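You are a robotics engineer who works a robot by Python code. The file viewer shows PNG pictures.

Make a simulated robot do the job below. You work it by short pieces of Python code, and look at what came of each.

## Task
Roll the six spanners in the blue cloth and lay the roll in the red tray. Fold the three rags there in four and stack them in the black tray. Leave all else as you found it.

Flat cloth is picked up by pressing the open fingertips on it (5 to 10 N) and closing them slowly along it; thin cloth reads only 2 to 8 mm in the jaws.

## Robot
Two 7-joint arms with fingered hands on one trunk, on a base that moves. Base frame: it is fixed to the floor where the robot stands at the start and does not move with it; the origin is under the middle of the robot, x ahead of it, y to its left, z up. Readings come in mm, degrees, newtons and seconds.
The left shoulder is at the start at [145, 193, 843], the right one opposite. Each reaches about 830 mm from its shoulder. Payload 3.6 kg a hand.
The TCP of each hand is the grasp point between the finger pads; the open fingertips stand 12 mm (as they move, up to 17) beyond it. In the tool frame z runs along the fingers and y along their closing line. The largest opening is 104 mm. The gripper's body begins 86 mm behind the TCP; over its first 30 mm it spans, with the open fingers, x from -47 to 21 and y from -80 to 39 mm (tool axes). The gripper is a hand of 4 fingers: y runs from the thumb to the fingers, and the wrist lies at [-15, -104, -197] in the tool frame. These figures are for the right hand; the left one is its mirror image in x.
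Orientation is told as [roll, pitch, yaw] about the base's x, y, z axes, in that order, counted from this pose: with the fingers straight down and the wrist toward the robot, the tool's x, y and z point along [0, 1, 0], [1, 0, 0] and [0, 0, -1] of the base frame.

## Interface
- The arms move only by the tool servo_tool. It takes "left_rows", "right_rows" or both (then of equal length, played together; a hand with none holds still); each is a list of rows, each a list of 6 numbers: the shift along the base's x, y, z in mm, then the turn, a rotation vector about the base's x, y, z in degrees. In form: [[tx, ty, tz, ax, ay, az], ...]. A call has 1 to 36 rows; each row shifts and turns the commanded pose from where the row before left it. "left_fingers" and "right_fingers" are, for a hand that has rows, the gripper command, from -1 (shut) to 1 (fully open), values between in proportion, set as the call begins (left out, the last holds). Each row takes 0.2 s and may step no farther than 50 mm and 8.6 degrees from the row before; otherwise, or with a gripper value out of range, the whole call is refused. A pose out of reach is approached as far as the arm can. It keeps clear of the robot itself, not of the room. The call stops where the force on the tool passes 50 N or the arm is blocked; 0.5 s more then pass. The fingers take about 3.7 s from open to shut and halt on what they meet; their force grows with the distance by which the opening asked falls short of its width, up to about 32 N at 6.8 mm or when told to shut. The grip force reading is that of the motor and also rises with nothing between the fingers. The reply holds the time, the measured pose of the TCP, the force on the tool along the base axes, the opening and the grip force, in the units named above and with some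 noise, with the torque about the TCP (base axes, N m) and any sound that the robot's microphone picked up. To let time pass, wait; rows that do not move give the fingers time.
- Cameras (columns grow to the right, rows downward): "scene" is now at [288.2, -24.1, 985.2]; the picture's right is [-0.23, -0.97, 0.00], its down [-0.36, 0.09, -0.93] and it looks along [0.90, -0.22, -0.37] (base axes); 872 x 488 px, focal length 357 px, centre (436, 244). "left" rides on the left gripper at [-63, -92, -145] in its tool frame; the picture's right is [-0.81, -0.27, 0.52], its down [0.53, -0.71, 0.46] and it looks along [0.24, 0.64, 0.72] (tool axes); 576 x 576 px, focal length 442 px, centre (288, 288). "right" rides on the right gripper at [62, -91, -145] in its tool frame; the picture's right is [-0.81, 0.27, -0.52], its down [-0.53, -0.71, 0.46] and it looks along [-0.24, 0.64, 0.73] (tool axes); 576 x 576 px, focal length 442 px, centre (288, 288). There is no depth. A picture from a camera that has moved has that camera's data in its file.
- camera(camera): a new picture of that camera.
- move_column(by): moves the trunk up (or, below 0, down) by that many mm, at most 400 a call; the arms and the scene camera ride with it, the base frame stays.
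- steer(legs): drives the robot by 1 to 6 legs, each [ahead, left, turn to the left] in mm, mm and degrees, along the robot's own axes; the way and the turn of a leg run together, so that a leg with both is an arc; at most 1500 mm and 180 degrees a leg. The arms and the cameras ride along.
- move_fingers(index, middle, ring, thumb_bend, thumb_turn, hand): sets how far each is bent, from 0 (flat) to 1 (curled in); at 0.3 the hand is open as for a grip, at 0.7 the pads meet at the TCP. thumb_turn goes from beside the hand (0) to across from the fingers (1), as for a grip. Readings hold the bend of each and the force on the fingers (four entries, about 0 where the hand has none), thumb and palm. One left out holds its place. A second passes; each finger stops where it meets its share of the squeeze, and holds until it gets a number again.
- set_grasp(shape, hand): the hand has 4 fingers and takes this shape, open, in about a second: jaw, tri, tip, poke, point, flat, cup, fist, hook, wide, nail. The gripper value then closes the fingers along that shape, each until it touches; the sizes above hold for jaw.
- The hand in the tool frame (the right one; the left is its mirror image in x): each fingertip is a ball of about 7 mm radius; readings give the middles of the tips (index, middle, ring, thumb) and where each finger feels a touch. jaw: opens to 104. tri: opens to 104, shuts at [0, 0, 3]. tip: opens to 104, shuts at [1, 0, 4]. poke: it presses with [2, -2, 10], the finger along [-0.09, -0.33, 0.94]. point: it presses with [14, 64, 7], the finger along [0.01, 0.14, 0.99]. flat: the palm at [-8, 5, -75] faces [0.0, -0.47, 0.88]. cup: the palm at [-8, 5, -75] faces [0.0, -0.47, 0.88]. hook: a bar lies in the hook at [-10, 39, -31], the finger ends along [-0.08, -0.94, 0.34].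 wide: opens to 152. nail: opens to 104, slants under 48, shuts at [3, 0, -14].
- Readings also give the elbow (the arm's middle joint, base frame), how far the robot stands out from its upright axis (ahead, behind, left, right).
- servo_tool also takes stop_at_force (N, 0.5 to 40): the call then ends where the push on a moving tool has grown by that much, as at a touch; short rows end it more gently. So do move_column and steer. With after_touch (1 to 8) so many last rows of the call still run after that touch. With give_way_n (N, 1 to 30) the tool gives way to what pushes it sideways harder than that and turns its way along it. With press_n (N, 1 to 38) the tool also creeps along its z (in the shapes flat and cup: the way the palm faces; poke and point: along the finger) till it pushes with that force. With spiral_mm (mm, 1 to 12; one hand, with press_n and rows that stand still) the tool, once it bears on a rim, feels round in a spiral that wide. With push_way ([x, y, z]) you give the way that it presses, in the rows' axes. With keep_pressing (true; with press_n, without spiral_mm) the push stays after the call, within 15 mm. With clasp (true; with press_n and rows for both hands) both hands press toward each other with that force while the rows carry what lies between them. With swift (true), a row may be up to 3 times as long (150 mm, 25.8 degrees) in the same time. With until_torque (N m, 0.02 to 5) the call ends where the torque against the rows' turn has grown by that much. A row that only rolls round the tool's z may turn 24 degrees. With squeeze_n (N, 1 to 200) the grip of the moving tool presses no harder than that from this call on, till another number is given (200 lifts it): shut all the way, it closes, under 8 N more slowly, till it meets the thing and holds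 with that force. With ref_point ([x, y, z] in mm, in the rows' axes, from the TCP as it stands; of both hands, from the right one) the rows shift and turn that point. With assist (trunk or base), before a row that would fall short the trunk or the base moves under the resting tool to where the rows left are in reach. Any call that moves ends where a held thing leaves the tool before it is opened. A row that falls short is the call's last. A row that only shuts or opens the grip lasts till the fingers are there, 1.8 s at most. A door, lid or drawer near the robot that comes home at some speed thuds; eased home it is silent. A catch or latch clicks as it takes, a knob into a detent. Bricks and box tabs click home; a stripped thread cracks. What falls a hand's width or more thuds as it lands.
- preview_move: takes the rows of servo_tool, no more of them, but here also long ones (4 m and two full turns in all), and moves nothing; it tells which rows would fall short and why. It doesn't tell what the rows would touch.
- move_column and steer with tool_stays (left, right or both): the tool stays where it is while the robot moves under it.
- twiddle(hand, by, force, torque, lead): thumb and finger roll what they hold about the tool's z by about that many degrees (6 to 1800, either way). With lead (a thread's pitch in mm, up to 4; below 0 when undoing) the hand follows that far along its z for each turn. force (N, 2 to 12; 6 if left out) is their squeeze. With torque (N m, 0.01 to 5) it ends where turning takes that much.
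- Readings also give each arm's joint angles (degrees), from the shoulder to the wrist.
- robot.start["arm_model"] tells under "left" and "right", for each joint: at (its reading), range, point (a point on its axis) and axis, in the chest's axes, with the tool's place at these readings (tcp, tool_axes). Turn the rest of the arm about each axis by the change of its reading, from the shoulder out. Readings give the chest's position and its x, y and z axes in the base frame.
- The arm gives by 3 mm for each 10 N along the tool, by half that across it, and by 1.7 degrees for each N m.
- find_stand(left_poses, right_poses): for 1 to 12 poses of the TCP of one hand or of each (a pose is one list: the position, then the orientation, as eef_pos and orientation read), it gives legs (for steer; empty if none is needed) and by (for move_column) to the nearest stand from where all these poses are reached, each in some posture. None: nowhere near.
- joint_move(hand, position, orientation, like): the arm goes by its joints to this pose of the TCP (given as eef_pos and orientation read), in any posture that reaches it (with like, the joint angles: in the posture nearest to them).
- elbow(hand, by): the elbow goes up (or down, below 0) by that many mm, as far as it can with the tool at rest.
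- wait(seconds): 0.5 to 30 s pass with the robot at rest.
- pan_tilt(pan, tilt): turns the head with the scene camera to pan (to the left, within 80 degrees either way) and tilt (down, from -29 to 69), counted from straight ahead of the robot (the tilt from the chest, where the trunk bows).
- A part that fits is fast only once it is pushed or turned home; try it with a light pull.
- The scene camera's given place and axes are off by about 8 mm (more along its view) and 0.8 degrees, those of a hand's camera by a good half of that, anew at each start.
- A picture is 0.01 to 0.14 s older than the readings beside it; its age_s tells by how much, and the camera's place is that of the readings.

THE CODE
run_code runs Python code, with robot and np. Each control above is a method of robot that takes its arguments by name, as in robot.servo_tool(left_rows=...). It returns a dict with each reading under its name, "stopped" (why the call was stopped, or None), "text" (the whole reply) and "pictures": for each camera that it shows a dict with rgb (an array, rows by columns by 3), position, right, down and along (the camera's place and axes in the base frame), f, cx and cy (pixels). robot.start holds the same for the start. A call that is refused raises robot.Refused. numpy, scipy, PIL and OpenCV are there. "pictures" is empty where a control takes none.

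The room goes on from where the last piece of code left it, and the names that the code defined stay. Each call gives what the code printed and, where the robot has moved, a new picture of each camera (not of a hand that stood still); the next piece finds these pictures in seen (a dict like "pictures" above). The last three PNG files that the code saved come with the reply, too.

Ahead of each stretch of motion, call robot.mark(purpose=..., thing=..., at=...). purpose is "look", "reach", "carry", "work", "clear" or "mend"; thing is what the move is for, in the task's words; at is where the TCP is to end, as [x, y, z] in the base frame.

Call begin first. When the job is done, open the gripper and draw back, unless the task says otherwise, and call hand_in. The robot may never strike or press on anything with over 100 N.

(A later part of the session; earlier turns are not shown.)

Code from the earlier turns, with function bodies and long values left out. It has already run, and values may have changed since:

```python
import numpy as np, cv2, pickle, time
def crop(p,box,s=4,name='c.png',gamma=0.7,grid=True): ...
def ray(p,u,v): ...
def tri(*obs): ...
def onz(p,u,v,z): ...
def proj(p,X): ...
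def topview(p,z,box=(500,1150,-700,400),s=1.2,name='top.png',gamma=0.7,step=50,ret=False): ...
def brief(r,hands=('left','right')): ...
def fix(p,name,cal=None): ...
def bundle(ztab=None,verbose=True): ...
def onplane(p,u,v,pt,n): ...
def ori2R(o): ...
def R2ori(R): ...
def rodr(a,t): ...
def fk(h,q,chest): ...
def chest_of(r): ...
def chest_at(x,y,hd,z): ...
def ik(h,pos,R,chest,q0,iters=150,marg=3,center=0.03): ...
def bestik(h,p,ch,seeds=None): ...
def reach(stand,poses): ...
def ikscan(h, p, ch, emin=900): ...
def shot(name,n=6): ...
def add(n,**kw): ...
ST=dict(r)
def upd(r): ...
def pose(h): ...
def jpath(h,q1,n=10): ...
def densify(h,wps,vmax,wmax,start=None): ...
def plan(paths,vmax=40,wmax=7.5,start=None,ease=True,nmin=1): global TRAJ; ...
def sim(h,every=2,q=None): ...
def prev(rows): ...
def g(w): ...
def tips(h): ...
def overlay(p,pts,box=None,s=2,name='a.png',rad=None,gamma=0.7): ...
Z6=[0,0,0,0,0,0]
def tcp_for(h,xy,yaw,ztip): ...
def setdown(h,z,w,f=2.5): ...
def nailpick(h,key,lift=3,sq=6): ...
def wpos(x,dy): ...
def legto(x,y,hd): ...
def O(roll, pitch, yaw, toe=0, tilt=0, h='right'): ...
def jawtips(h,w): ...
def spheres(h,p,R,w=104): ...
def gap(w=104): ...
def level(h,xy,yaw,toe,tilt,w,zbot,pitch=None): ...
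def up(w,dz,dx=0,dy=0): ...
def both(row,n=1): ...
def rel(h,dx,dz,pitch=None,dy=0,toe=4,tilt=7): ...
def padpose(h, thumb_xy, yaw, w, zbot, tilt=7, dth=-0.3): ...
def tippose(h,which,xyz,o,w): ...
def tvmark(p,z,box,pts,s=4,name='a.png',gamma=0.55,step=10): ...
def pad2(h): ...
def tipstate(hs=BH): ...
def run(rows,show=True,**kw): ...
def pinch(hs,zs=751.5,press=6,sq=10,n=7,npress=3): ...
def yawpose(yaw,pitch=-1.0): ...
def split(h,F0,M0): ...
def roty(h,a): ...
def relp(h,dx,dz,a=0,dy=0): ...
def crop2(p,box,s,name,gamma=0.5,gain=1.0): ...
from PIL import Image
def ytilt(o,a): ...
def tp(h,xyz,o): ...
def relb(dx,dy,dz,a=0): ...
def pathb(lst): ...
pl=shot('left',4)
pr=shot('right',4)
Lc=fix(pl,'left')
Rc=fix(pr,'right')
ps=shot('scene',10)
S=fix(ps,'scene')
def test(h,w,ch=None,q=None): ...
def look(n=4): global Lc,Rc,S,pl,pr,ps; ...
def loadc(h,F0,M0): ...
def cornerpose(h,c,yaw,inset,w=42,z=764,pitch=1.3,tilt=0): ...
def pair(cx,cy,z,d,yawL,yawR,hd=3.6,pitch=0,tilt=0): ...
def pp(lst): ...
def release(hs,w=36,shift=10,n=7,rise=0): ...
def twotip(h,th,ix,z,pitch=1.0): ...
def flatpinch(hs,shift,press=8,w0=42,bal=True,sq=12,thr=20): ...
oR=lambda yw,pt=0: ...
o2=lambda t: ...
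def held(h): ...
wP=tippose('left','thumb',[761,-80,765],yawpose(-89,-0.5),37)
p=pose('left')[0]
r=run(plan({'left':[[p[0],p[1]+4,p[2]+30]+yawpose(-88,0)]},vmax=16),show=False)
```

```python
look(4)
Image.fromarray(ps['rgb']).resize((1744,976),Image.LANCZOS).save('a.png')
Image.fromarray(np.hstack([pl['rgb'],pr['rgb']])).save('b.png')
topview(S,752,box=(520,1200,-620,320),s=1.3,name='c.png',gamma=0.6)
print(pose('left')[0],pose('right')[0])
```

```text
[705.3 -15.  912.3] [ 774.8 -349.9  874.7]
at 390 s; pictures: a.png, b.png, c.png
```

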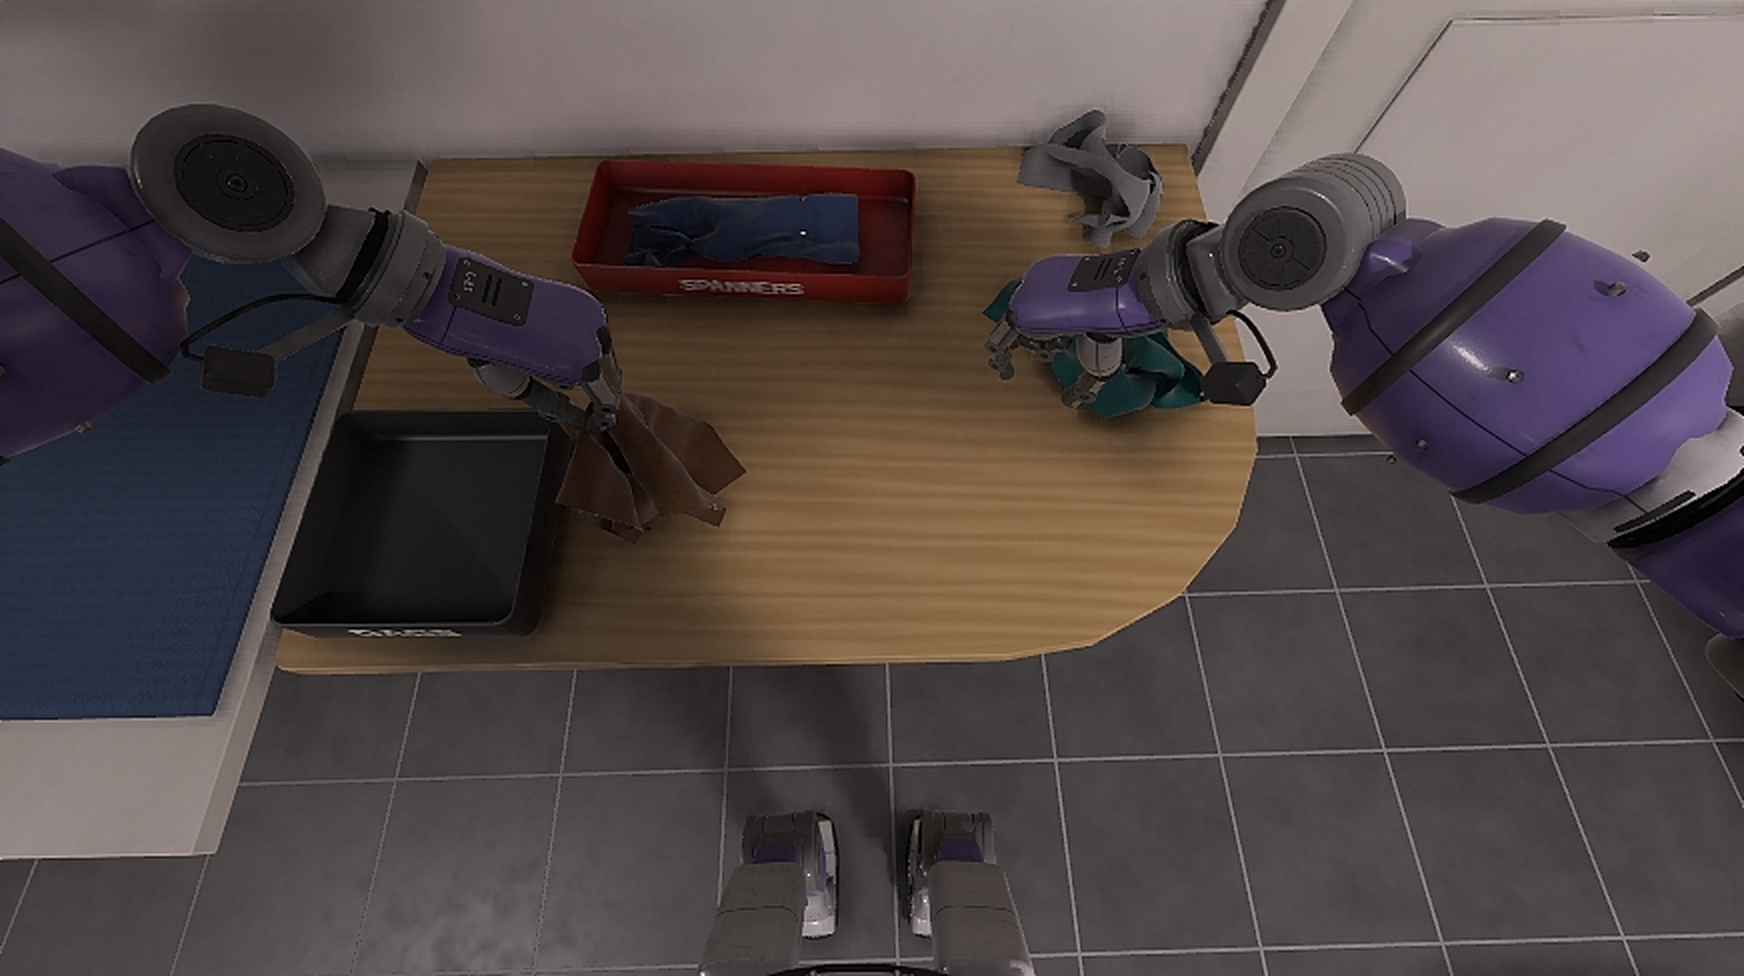

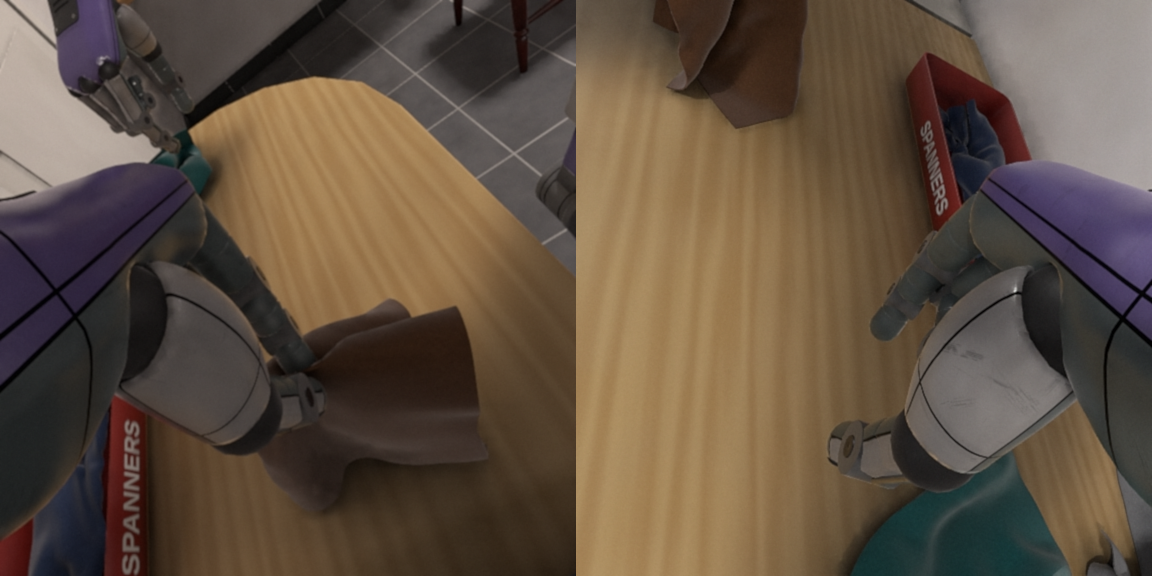

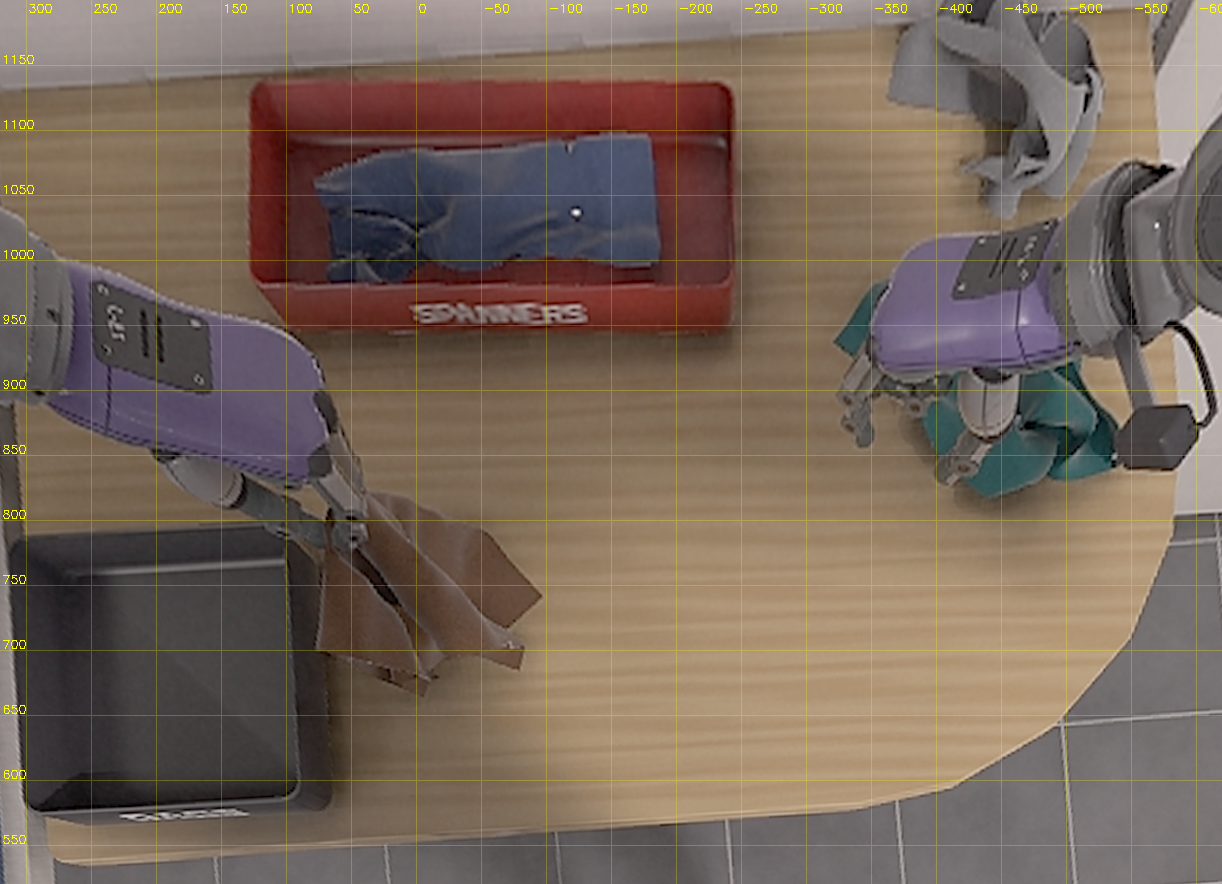

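```python
look(10)
crop2(ps,(255,180,395,290),9,'a.png',gamma=0.5,gain=1.2)
crop2(pr,(50,0,270,150),5,'b.png',gamma=0.5,gain=1.2)
crop2(pl,(230,270,520,540),4,'c.png',gamma=0.5,gain=1.2)
```

```text
at 390 s; pictures: a.png, b.png, c.png
```

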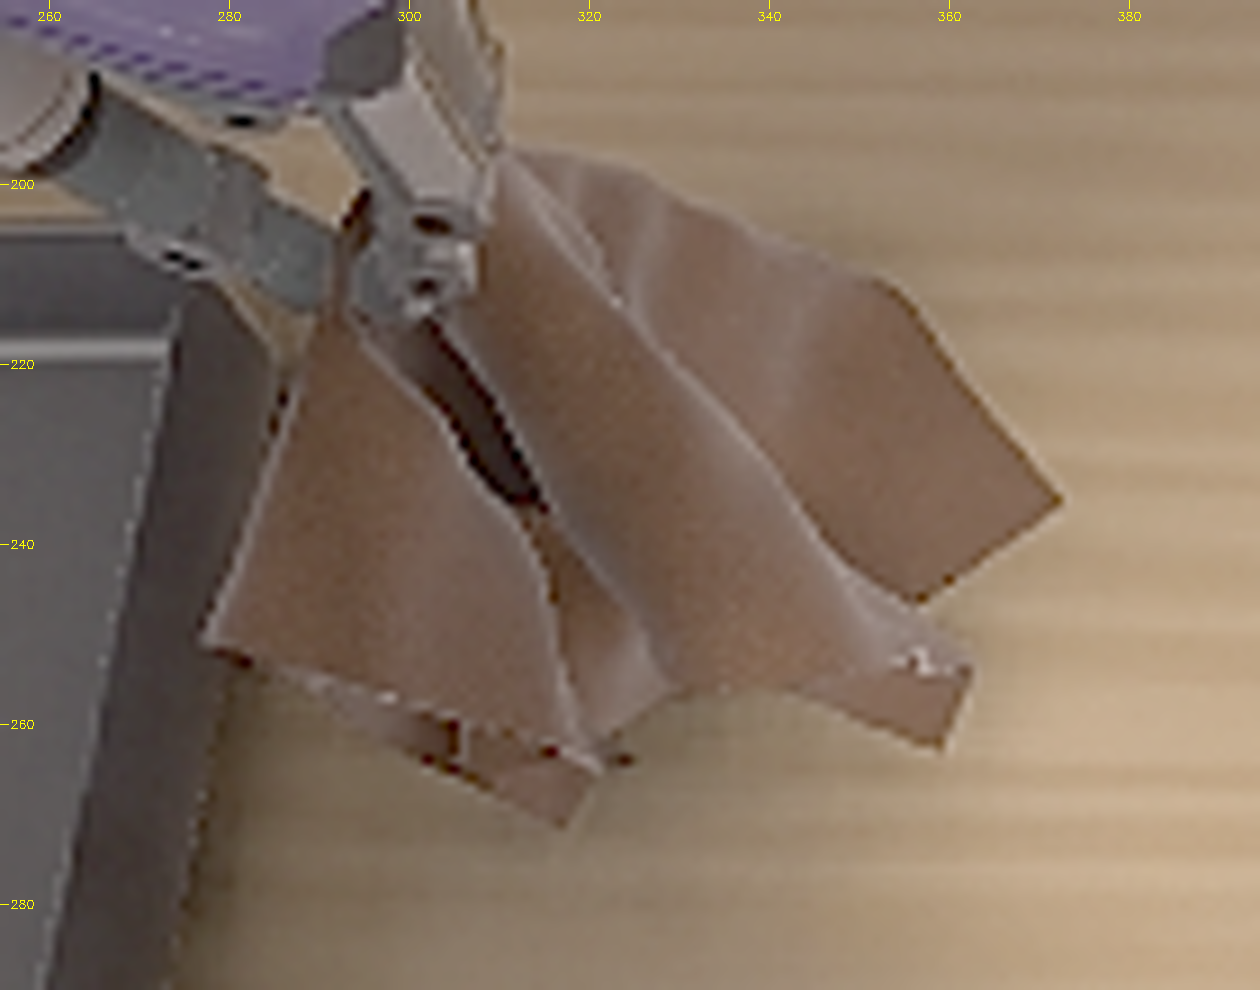

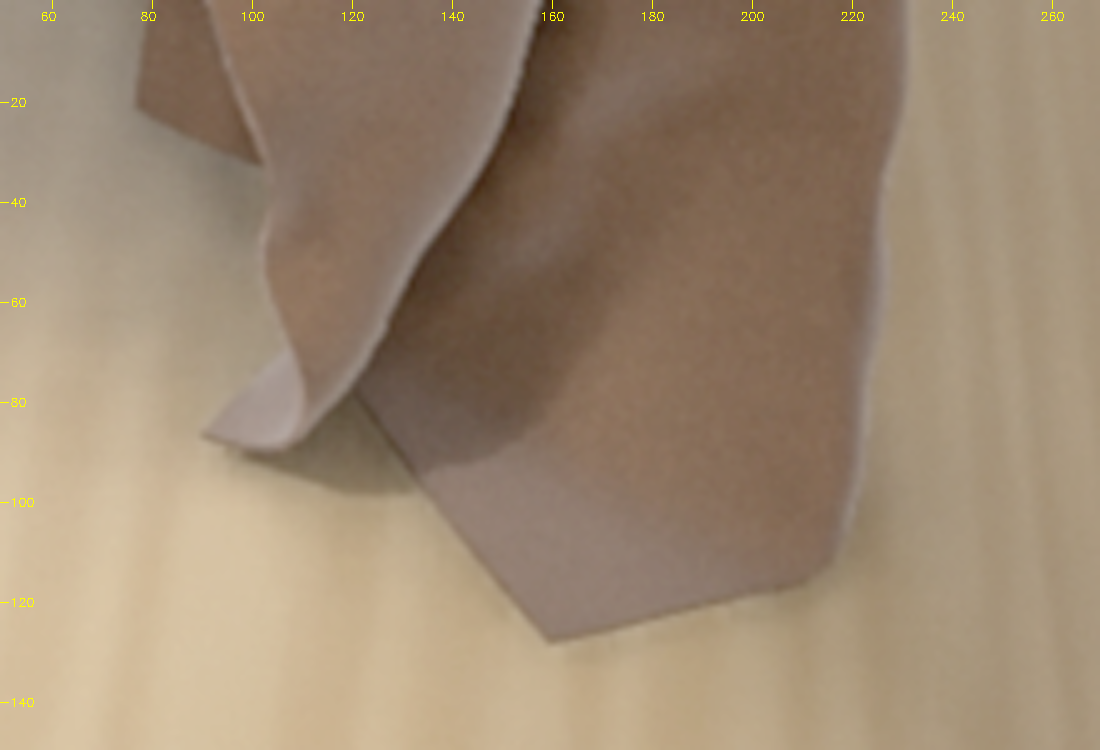

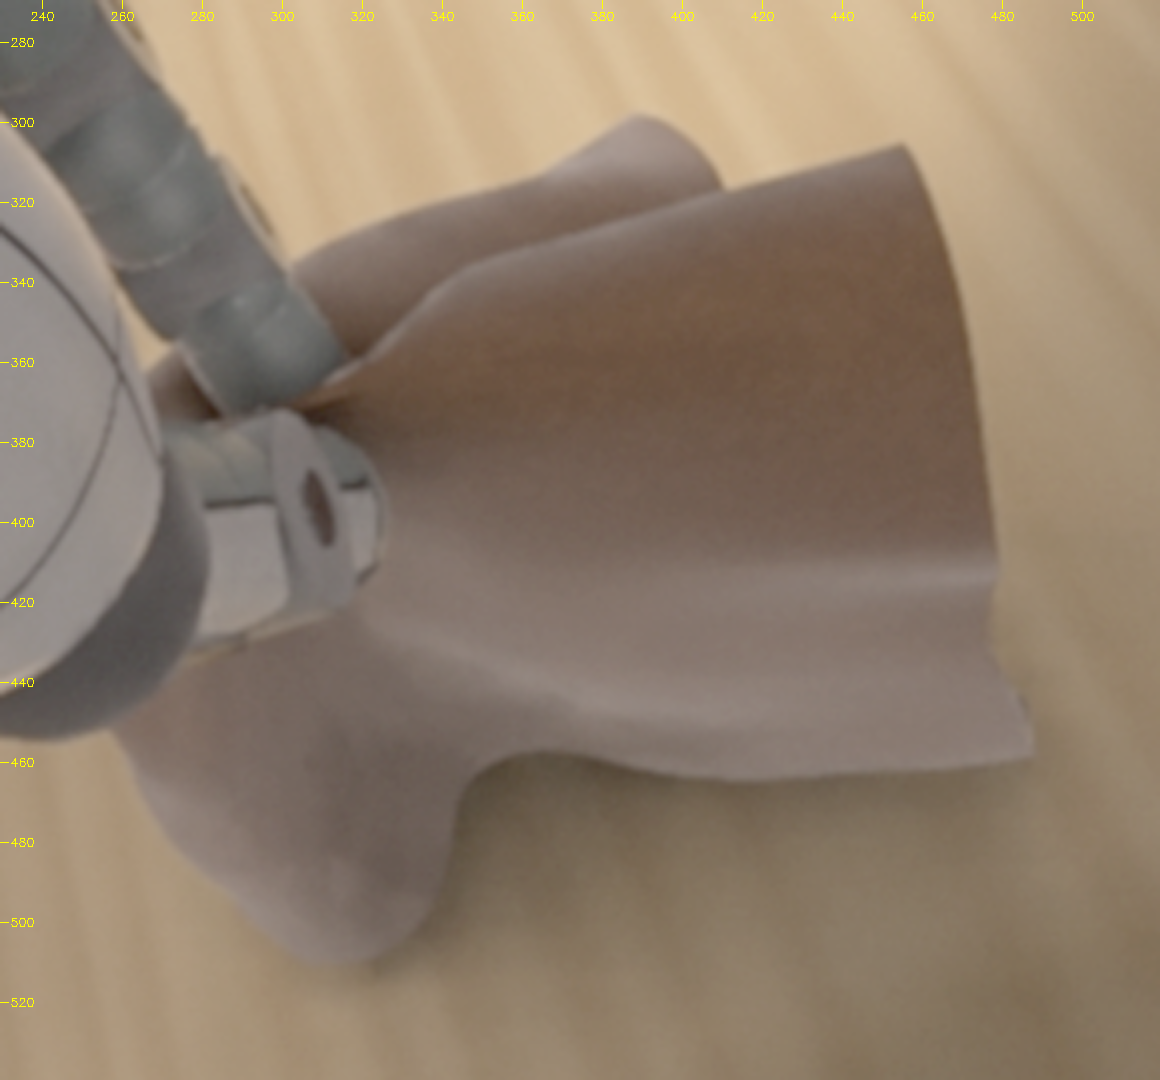

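```python
pL=pose('left')[0];oL=list(ST['left_orientation']);print(oL,ST['right_orientation'])
WL=[[728,12,878]+oL,[772,48,818]+oL]
WR=[[765,-270,860]+yawpose(60,0.6),[745,-170,835]+yawpose(57,0.6)]
rows=plan({'left':WL,'right':WR},vmax=20)
gap(44);prev(rows);sim('left',4);sim('right',4)
test('right',[756,-53,764]+yawpose(55,0.6))
```

```text
[-0.1, 0.0, -86.2] [0.3, 0.2, 66.1]
min gap between hands 123 mm at row 10, end 123
preview: 10 rows: every row is in reach
left fingertips at the last pose, as now bent (base frame): [[769.0, 41.0, 815.0], [780.0, 50.0, 877.0], [797.0, 53.0, 884.0], [771.0, 57.0, 816.0]]
right fingertips at the last pose, as now bent (base frame): [[760.0, -148.0, 831.0], [751.0, -178.0, 883.0], [763.0, -189.0, 891.0], [730.0, -194.0, 832.0]]
4 tcp [725.   9. 882.] e0 [ 51.  59. -59.  94. 100. -61. -71.] wr [ 733.  114. 1080.] el [ 475.  222. 1156.]
8 tcp [757.  37. 838.] e0 [ 51.  51. -57.  76. 101. -65. -84.] wr [ 766.  143. 1035.] el [ 497.  196. 1130.]
10 tcp [772.  48. 818.] e0 [ 52.  46. -56.  67. 101. -67. -90.] wr [ 780.  153. 1015.] el [ 511.  179. 1119.]
4 tcp [ 766. -279.  862.] e0 [ 38.  37. -48. 105.  50. -58. -12.] wr [ 729. -376. 1060.] el [ 530. -586. 1062.]
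8 tcp [ 752. -199.  843.] e0 [ 38.  25. -53. 101.  36. -60.  -2.] wr [ 710. -294. 1041.] el [ 536. -525. 1032.]
10 tcp [ 745. -170.  835.] e0 [ 38.  20. -55.  99.  31. -60.   1.] wr [ 702. -264. 1033.] el [ 537. -502. 1025.]
right [756. -53. 764.  -0.   1.  55.] e0.0 [ 46.   0. -68.  66.  25. -44.  11.] el [ 567. -387. 1035.] wr [ 710. -145.  962.] sh [ 390. -424. 1290.]
at 390 s; pictures: scene
```

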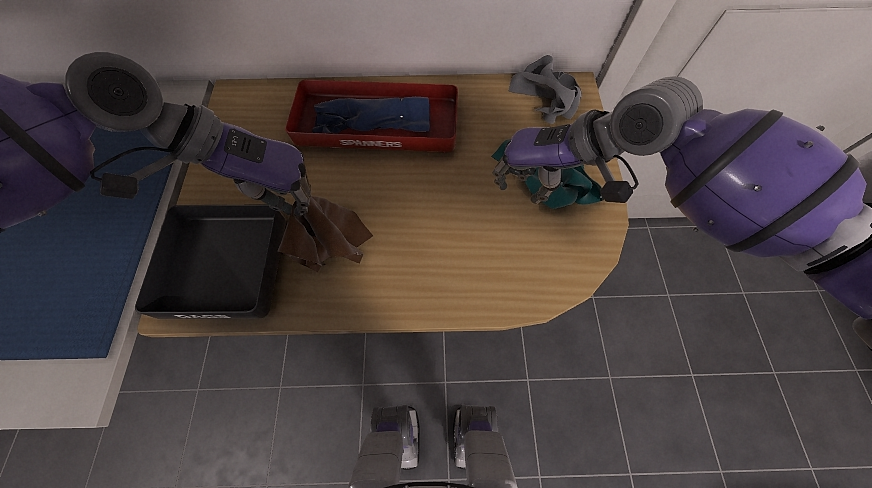

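```python
robot.mark(purpose='mend',thing='brown rag',at=[772,48,818])
run(rows,right_fingers=g(42))
look(6)
crop2(ps,(270,150,430,290),8,'a.png',gamma=0.5,gain=1.2)
topview(Rc,752,box=(620,880,-200,100),s=4,name='b.png',gamma=0.55,step=20)
topview(S,752,box=(620,880,-200,100),s=4,name='c.png',gamma=0.5,step=20)
```

```text
stopped: None clock 392.2
  left pos [771.8, 47.6, 818.6] ori [0.1, 0.1, -86.4] F [-0.4, -0.1, -0.3] w 6.5 gf 10.1 ff [0.0, 0.1, 0.0, 0.0, 0.0, 0.0] q [53.1, 47.1, -58.7, 67.1, 102.9, -65.3, -90.0]
  right pos [744.5, -170.3, 835.1] ori [0.1, 0.6, 57.1] F [-0.3, -0.1, -0.1] w 40.1 gf 0.2 ff [0.0, 0.0, 0.0, 0.0, 0.0, 0.0] q [36.9, 20.1, -53.7, 99.0, 31.1, -60.8, 0.4]
at 392 s; pictures: scene, right, left, a.png, b.png, c.png
```

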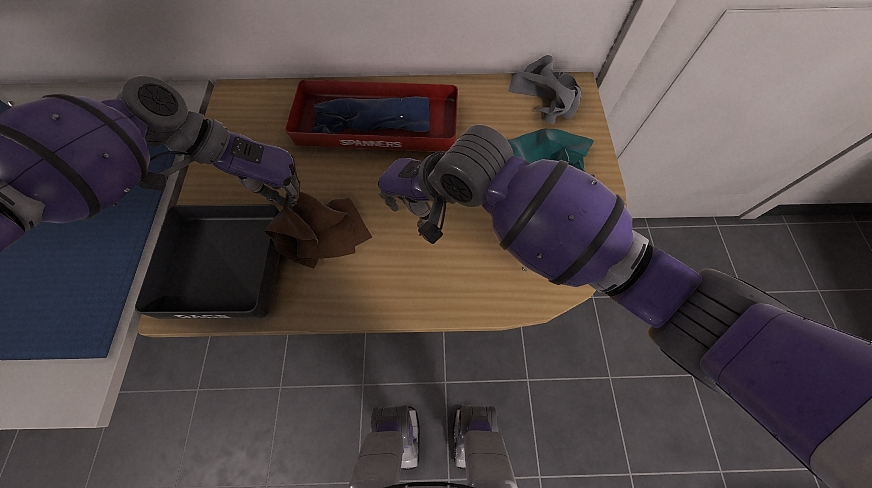

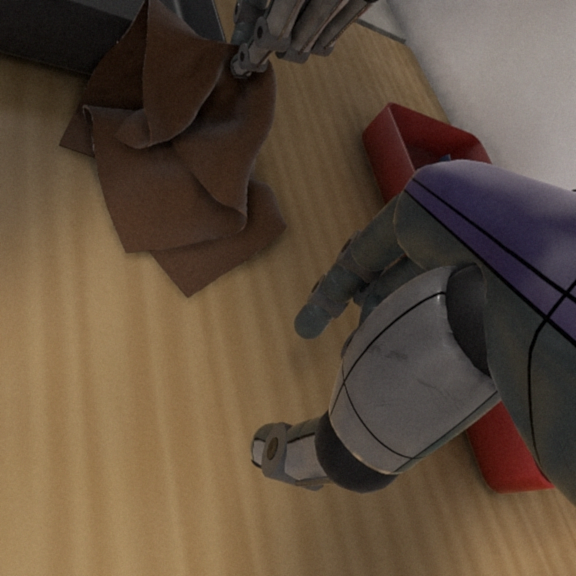

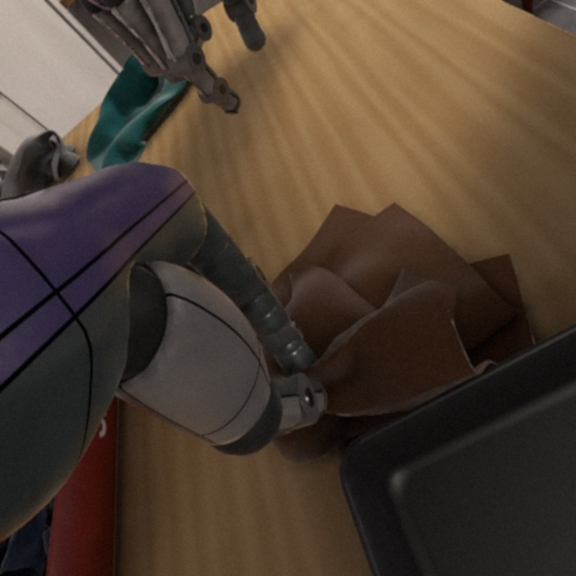

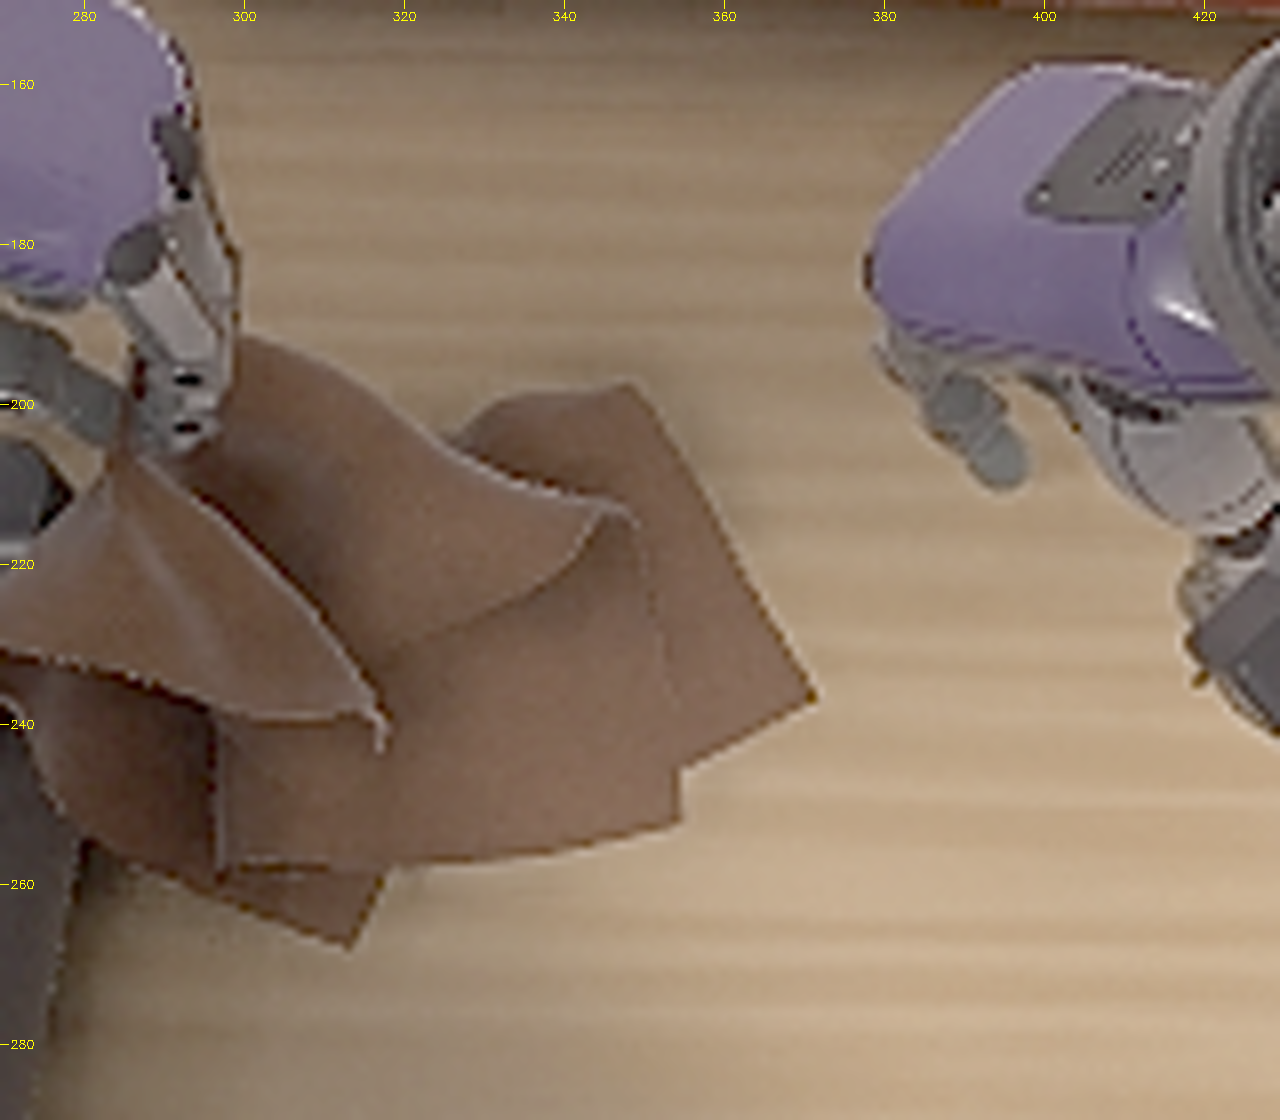

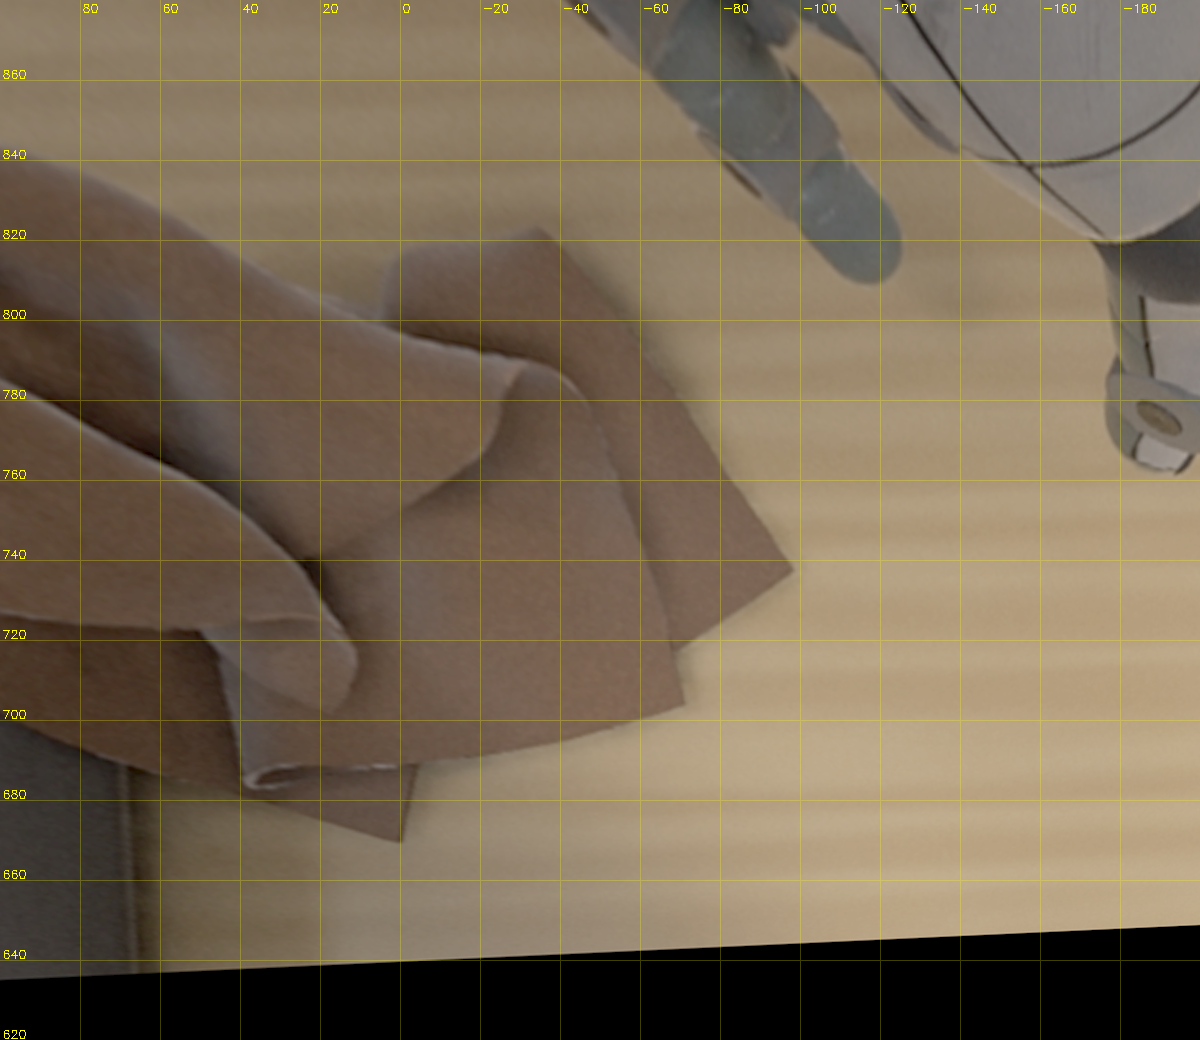

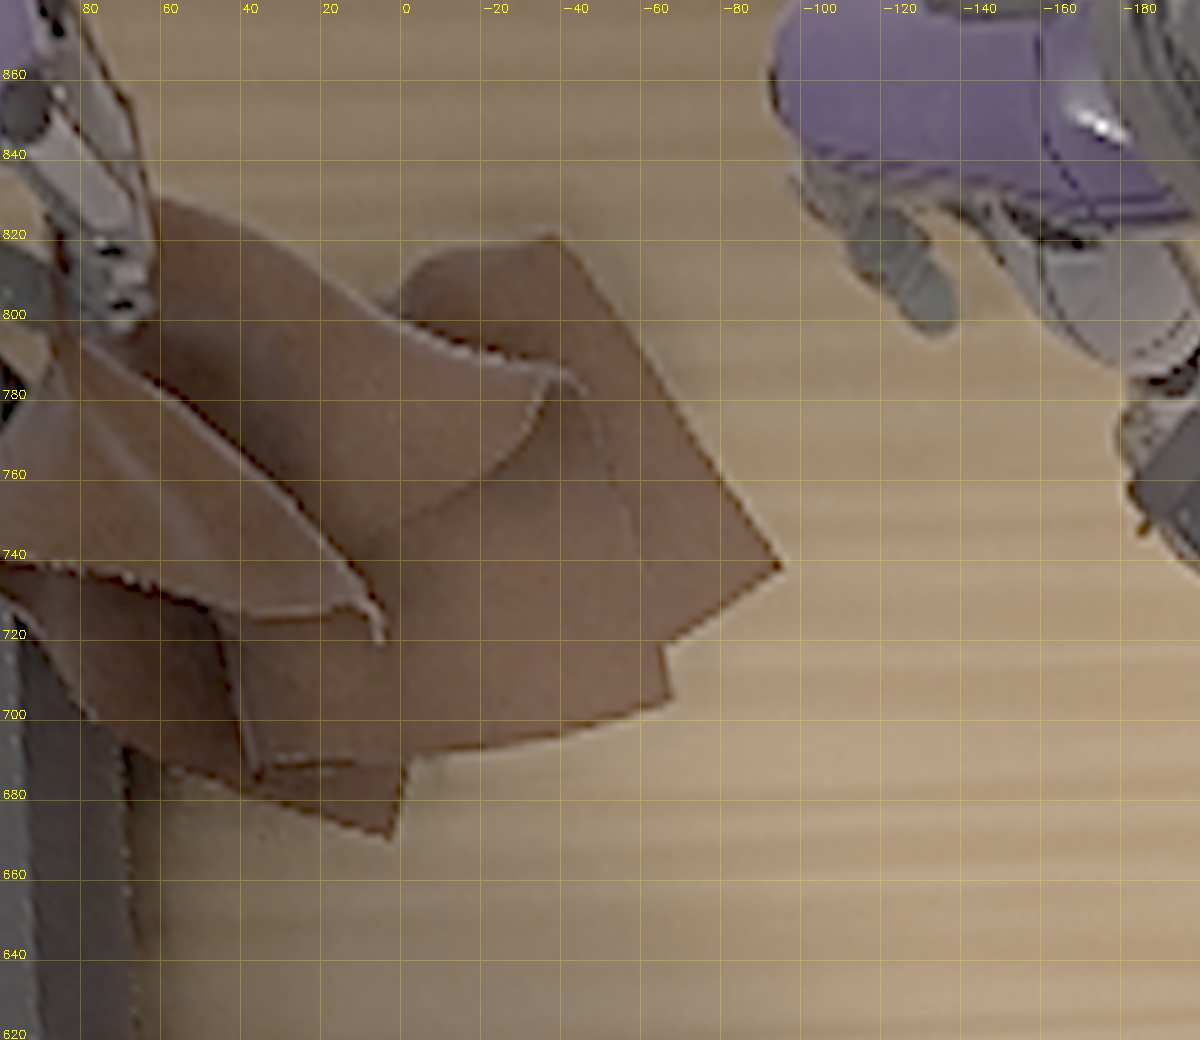

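```python
w=42
Wf=tippose('right','thumb',[740,-80,762],yawpose(52,-11),w)
rows=plan({'right':[up(Wf,28,0,-12),Wf]},vmax=22)
gap(44);prev(rows)
robot.mark(purpose='reach',thing='brown rag corner',at=[round(v) for v in Wf[:3]])
run(rows,show=False);tipstate(['right']);print(tips('right')[[0,3]].round(1))
robot.mark(purpose='work',thing='brown rag corner',at=[round(Wf[0]-4),round(Wf[1]-55),round(Wf[2]-4)])
run({'right_rows':[Z6]*3},press_n=4.5,show=False);tipstate(['right'])
run({'right_rows':[[-0.4,-5,0,0,0,0]]+[[-0.8,-11,0,0,0,0]]*4+[[-0.4,-6,0,0,0,0]]},press_n=4.5);tipstate(['right']);print(tips('right')[[0,3]].round(1))
look(6)
topview(Rc,752,box=(660,860,-200,20),s=5,name='b.png',gamma=0.55,step=20)
topview(Lc,752,box=(660,860,-200,20),s=5,name='a.png',gamma=0.55,step=20)
topview(S,752,box=(620,880,-200,100),s=4,name='c.png',gamma=0.5,step=20)
```

```text
min gap between hands 29 mm at row 8, end 29
preview: 8 rows: every row is in reach
right fingertips at the last pose, as now bent (base frame): [[775.0, -36.0, 772.0], [756.0, -74.0, 817.0], [766.0, -88.0, 824.0], [740.0, -80.0, 762.0]]
   right w 40.1 gf 0.1 d 57.7 [ 0.1 28.4  3.7] [  0.1 -29.3   3.3] z [773.  762.2] F [0.3, -0.1, -0.2]
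[[774.6 -35.6 773. ]
 [739.9 -80.3 762.2]]
   right w 40.7 gf 0.1 d 57.7 [ 0.1 28.4  3.7] [  0.1 -29.3   3.3] z [769.9 759.1] F [-0.8, -1.3, 6.1]
stopped: None clock 396.9
  right pos [754.8, -109.3, 767.4] ori [0.0, -11.4, 52.1] F [0.6, 2.6, 9.9] w 41.8 gf 0.0 ff [0.0, 0.0, 0.0, 0.0, 0.1, 0.0] q [31.0, 10.9, -54.9, 81.0, 19.0, -35.1, 2.9]
   right w 41.8 gf 0.0 d 53.4 [-0.1 27.7  3.4] [ -0.2 -25.7   2.7] z [769.5 759.7] F [0.6, 2.6, 9.9]
[[ 772.   -87.4  769.5]
 [ 739.8 -128.9  759.7]]
at 397 s; pictures: scene, right, b.png, a.png, c.png
```

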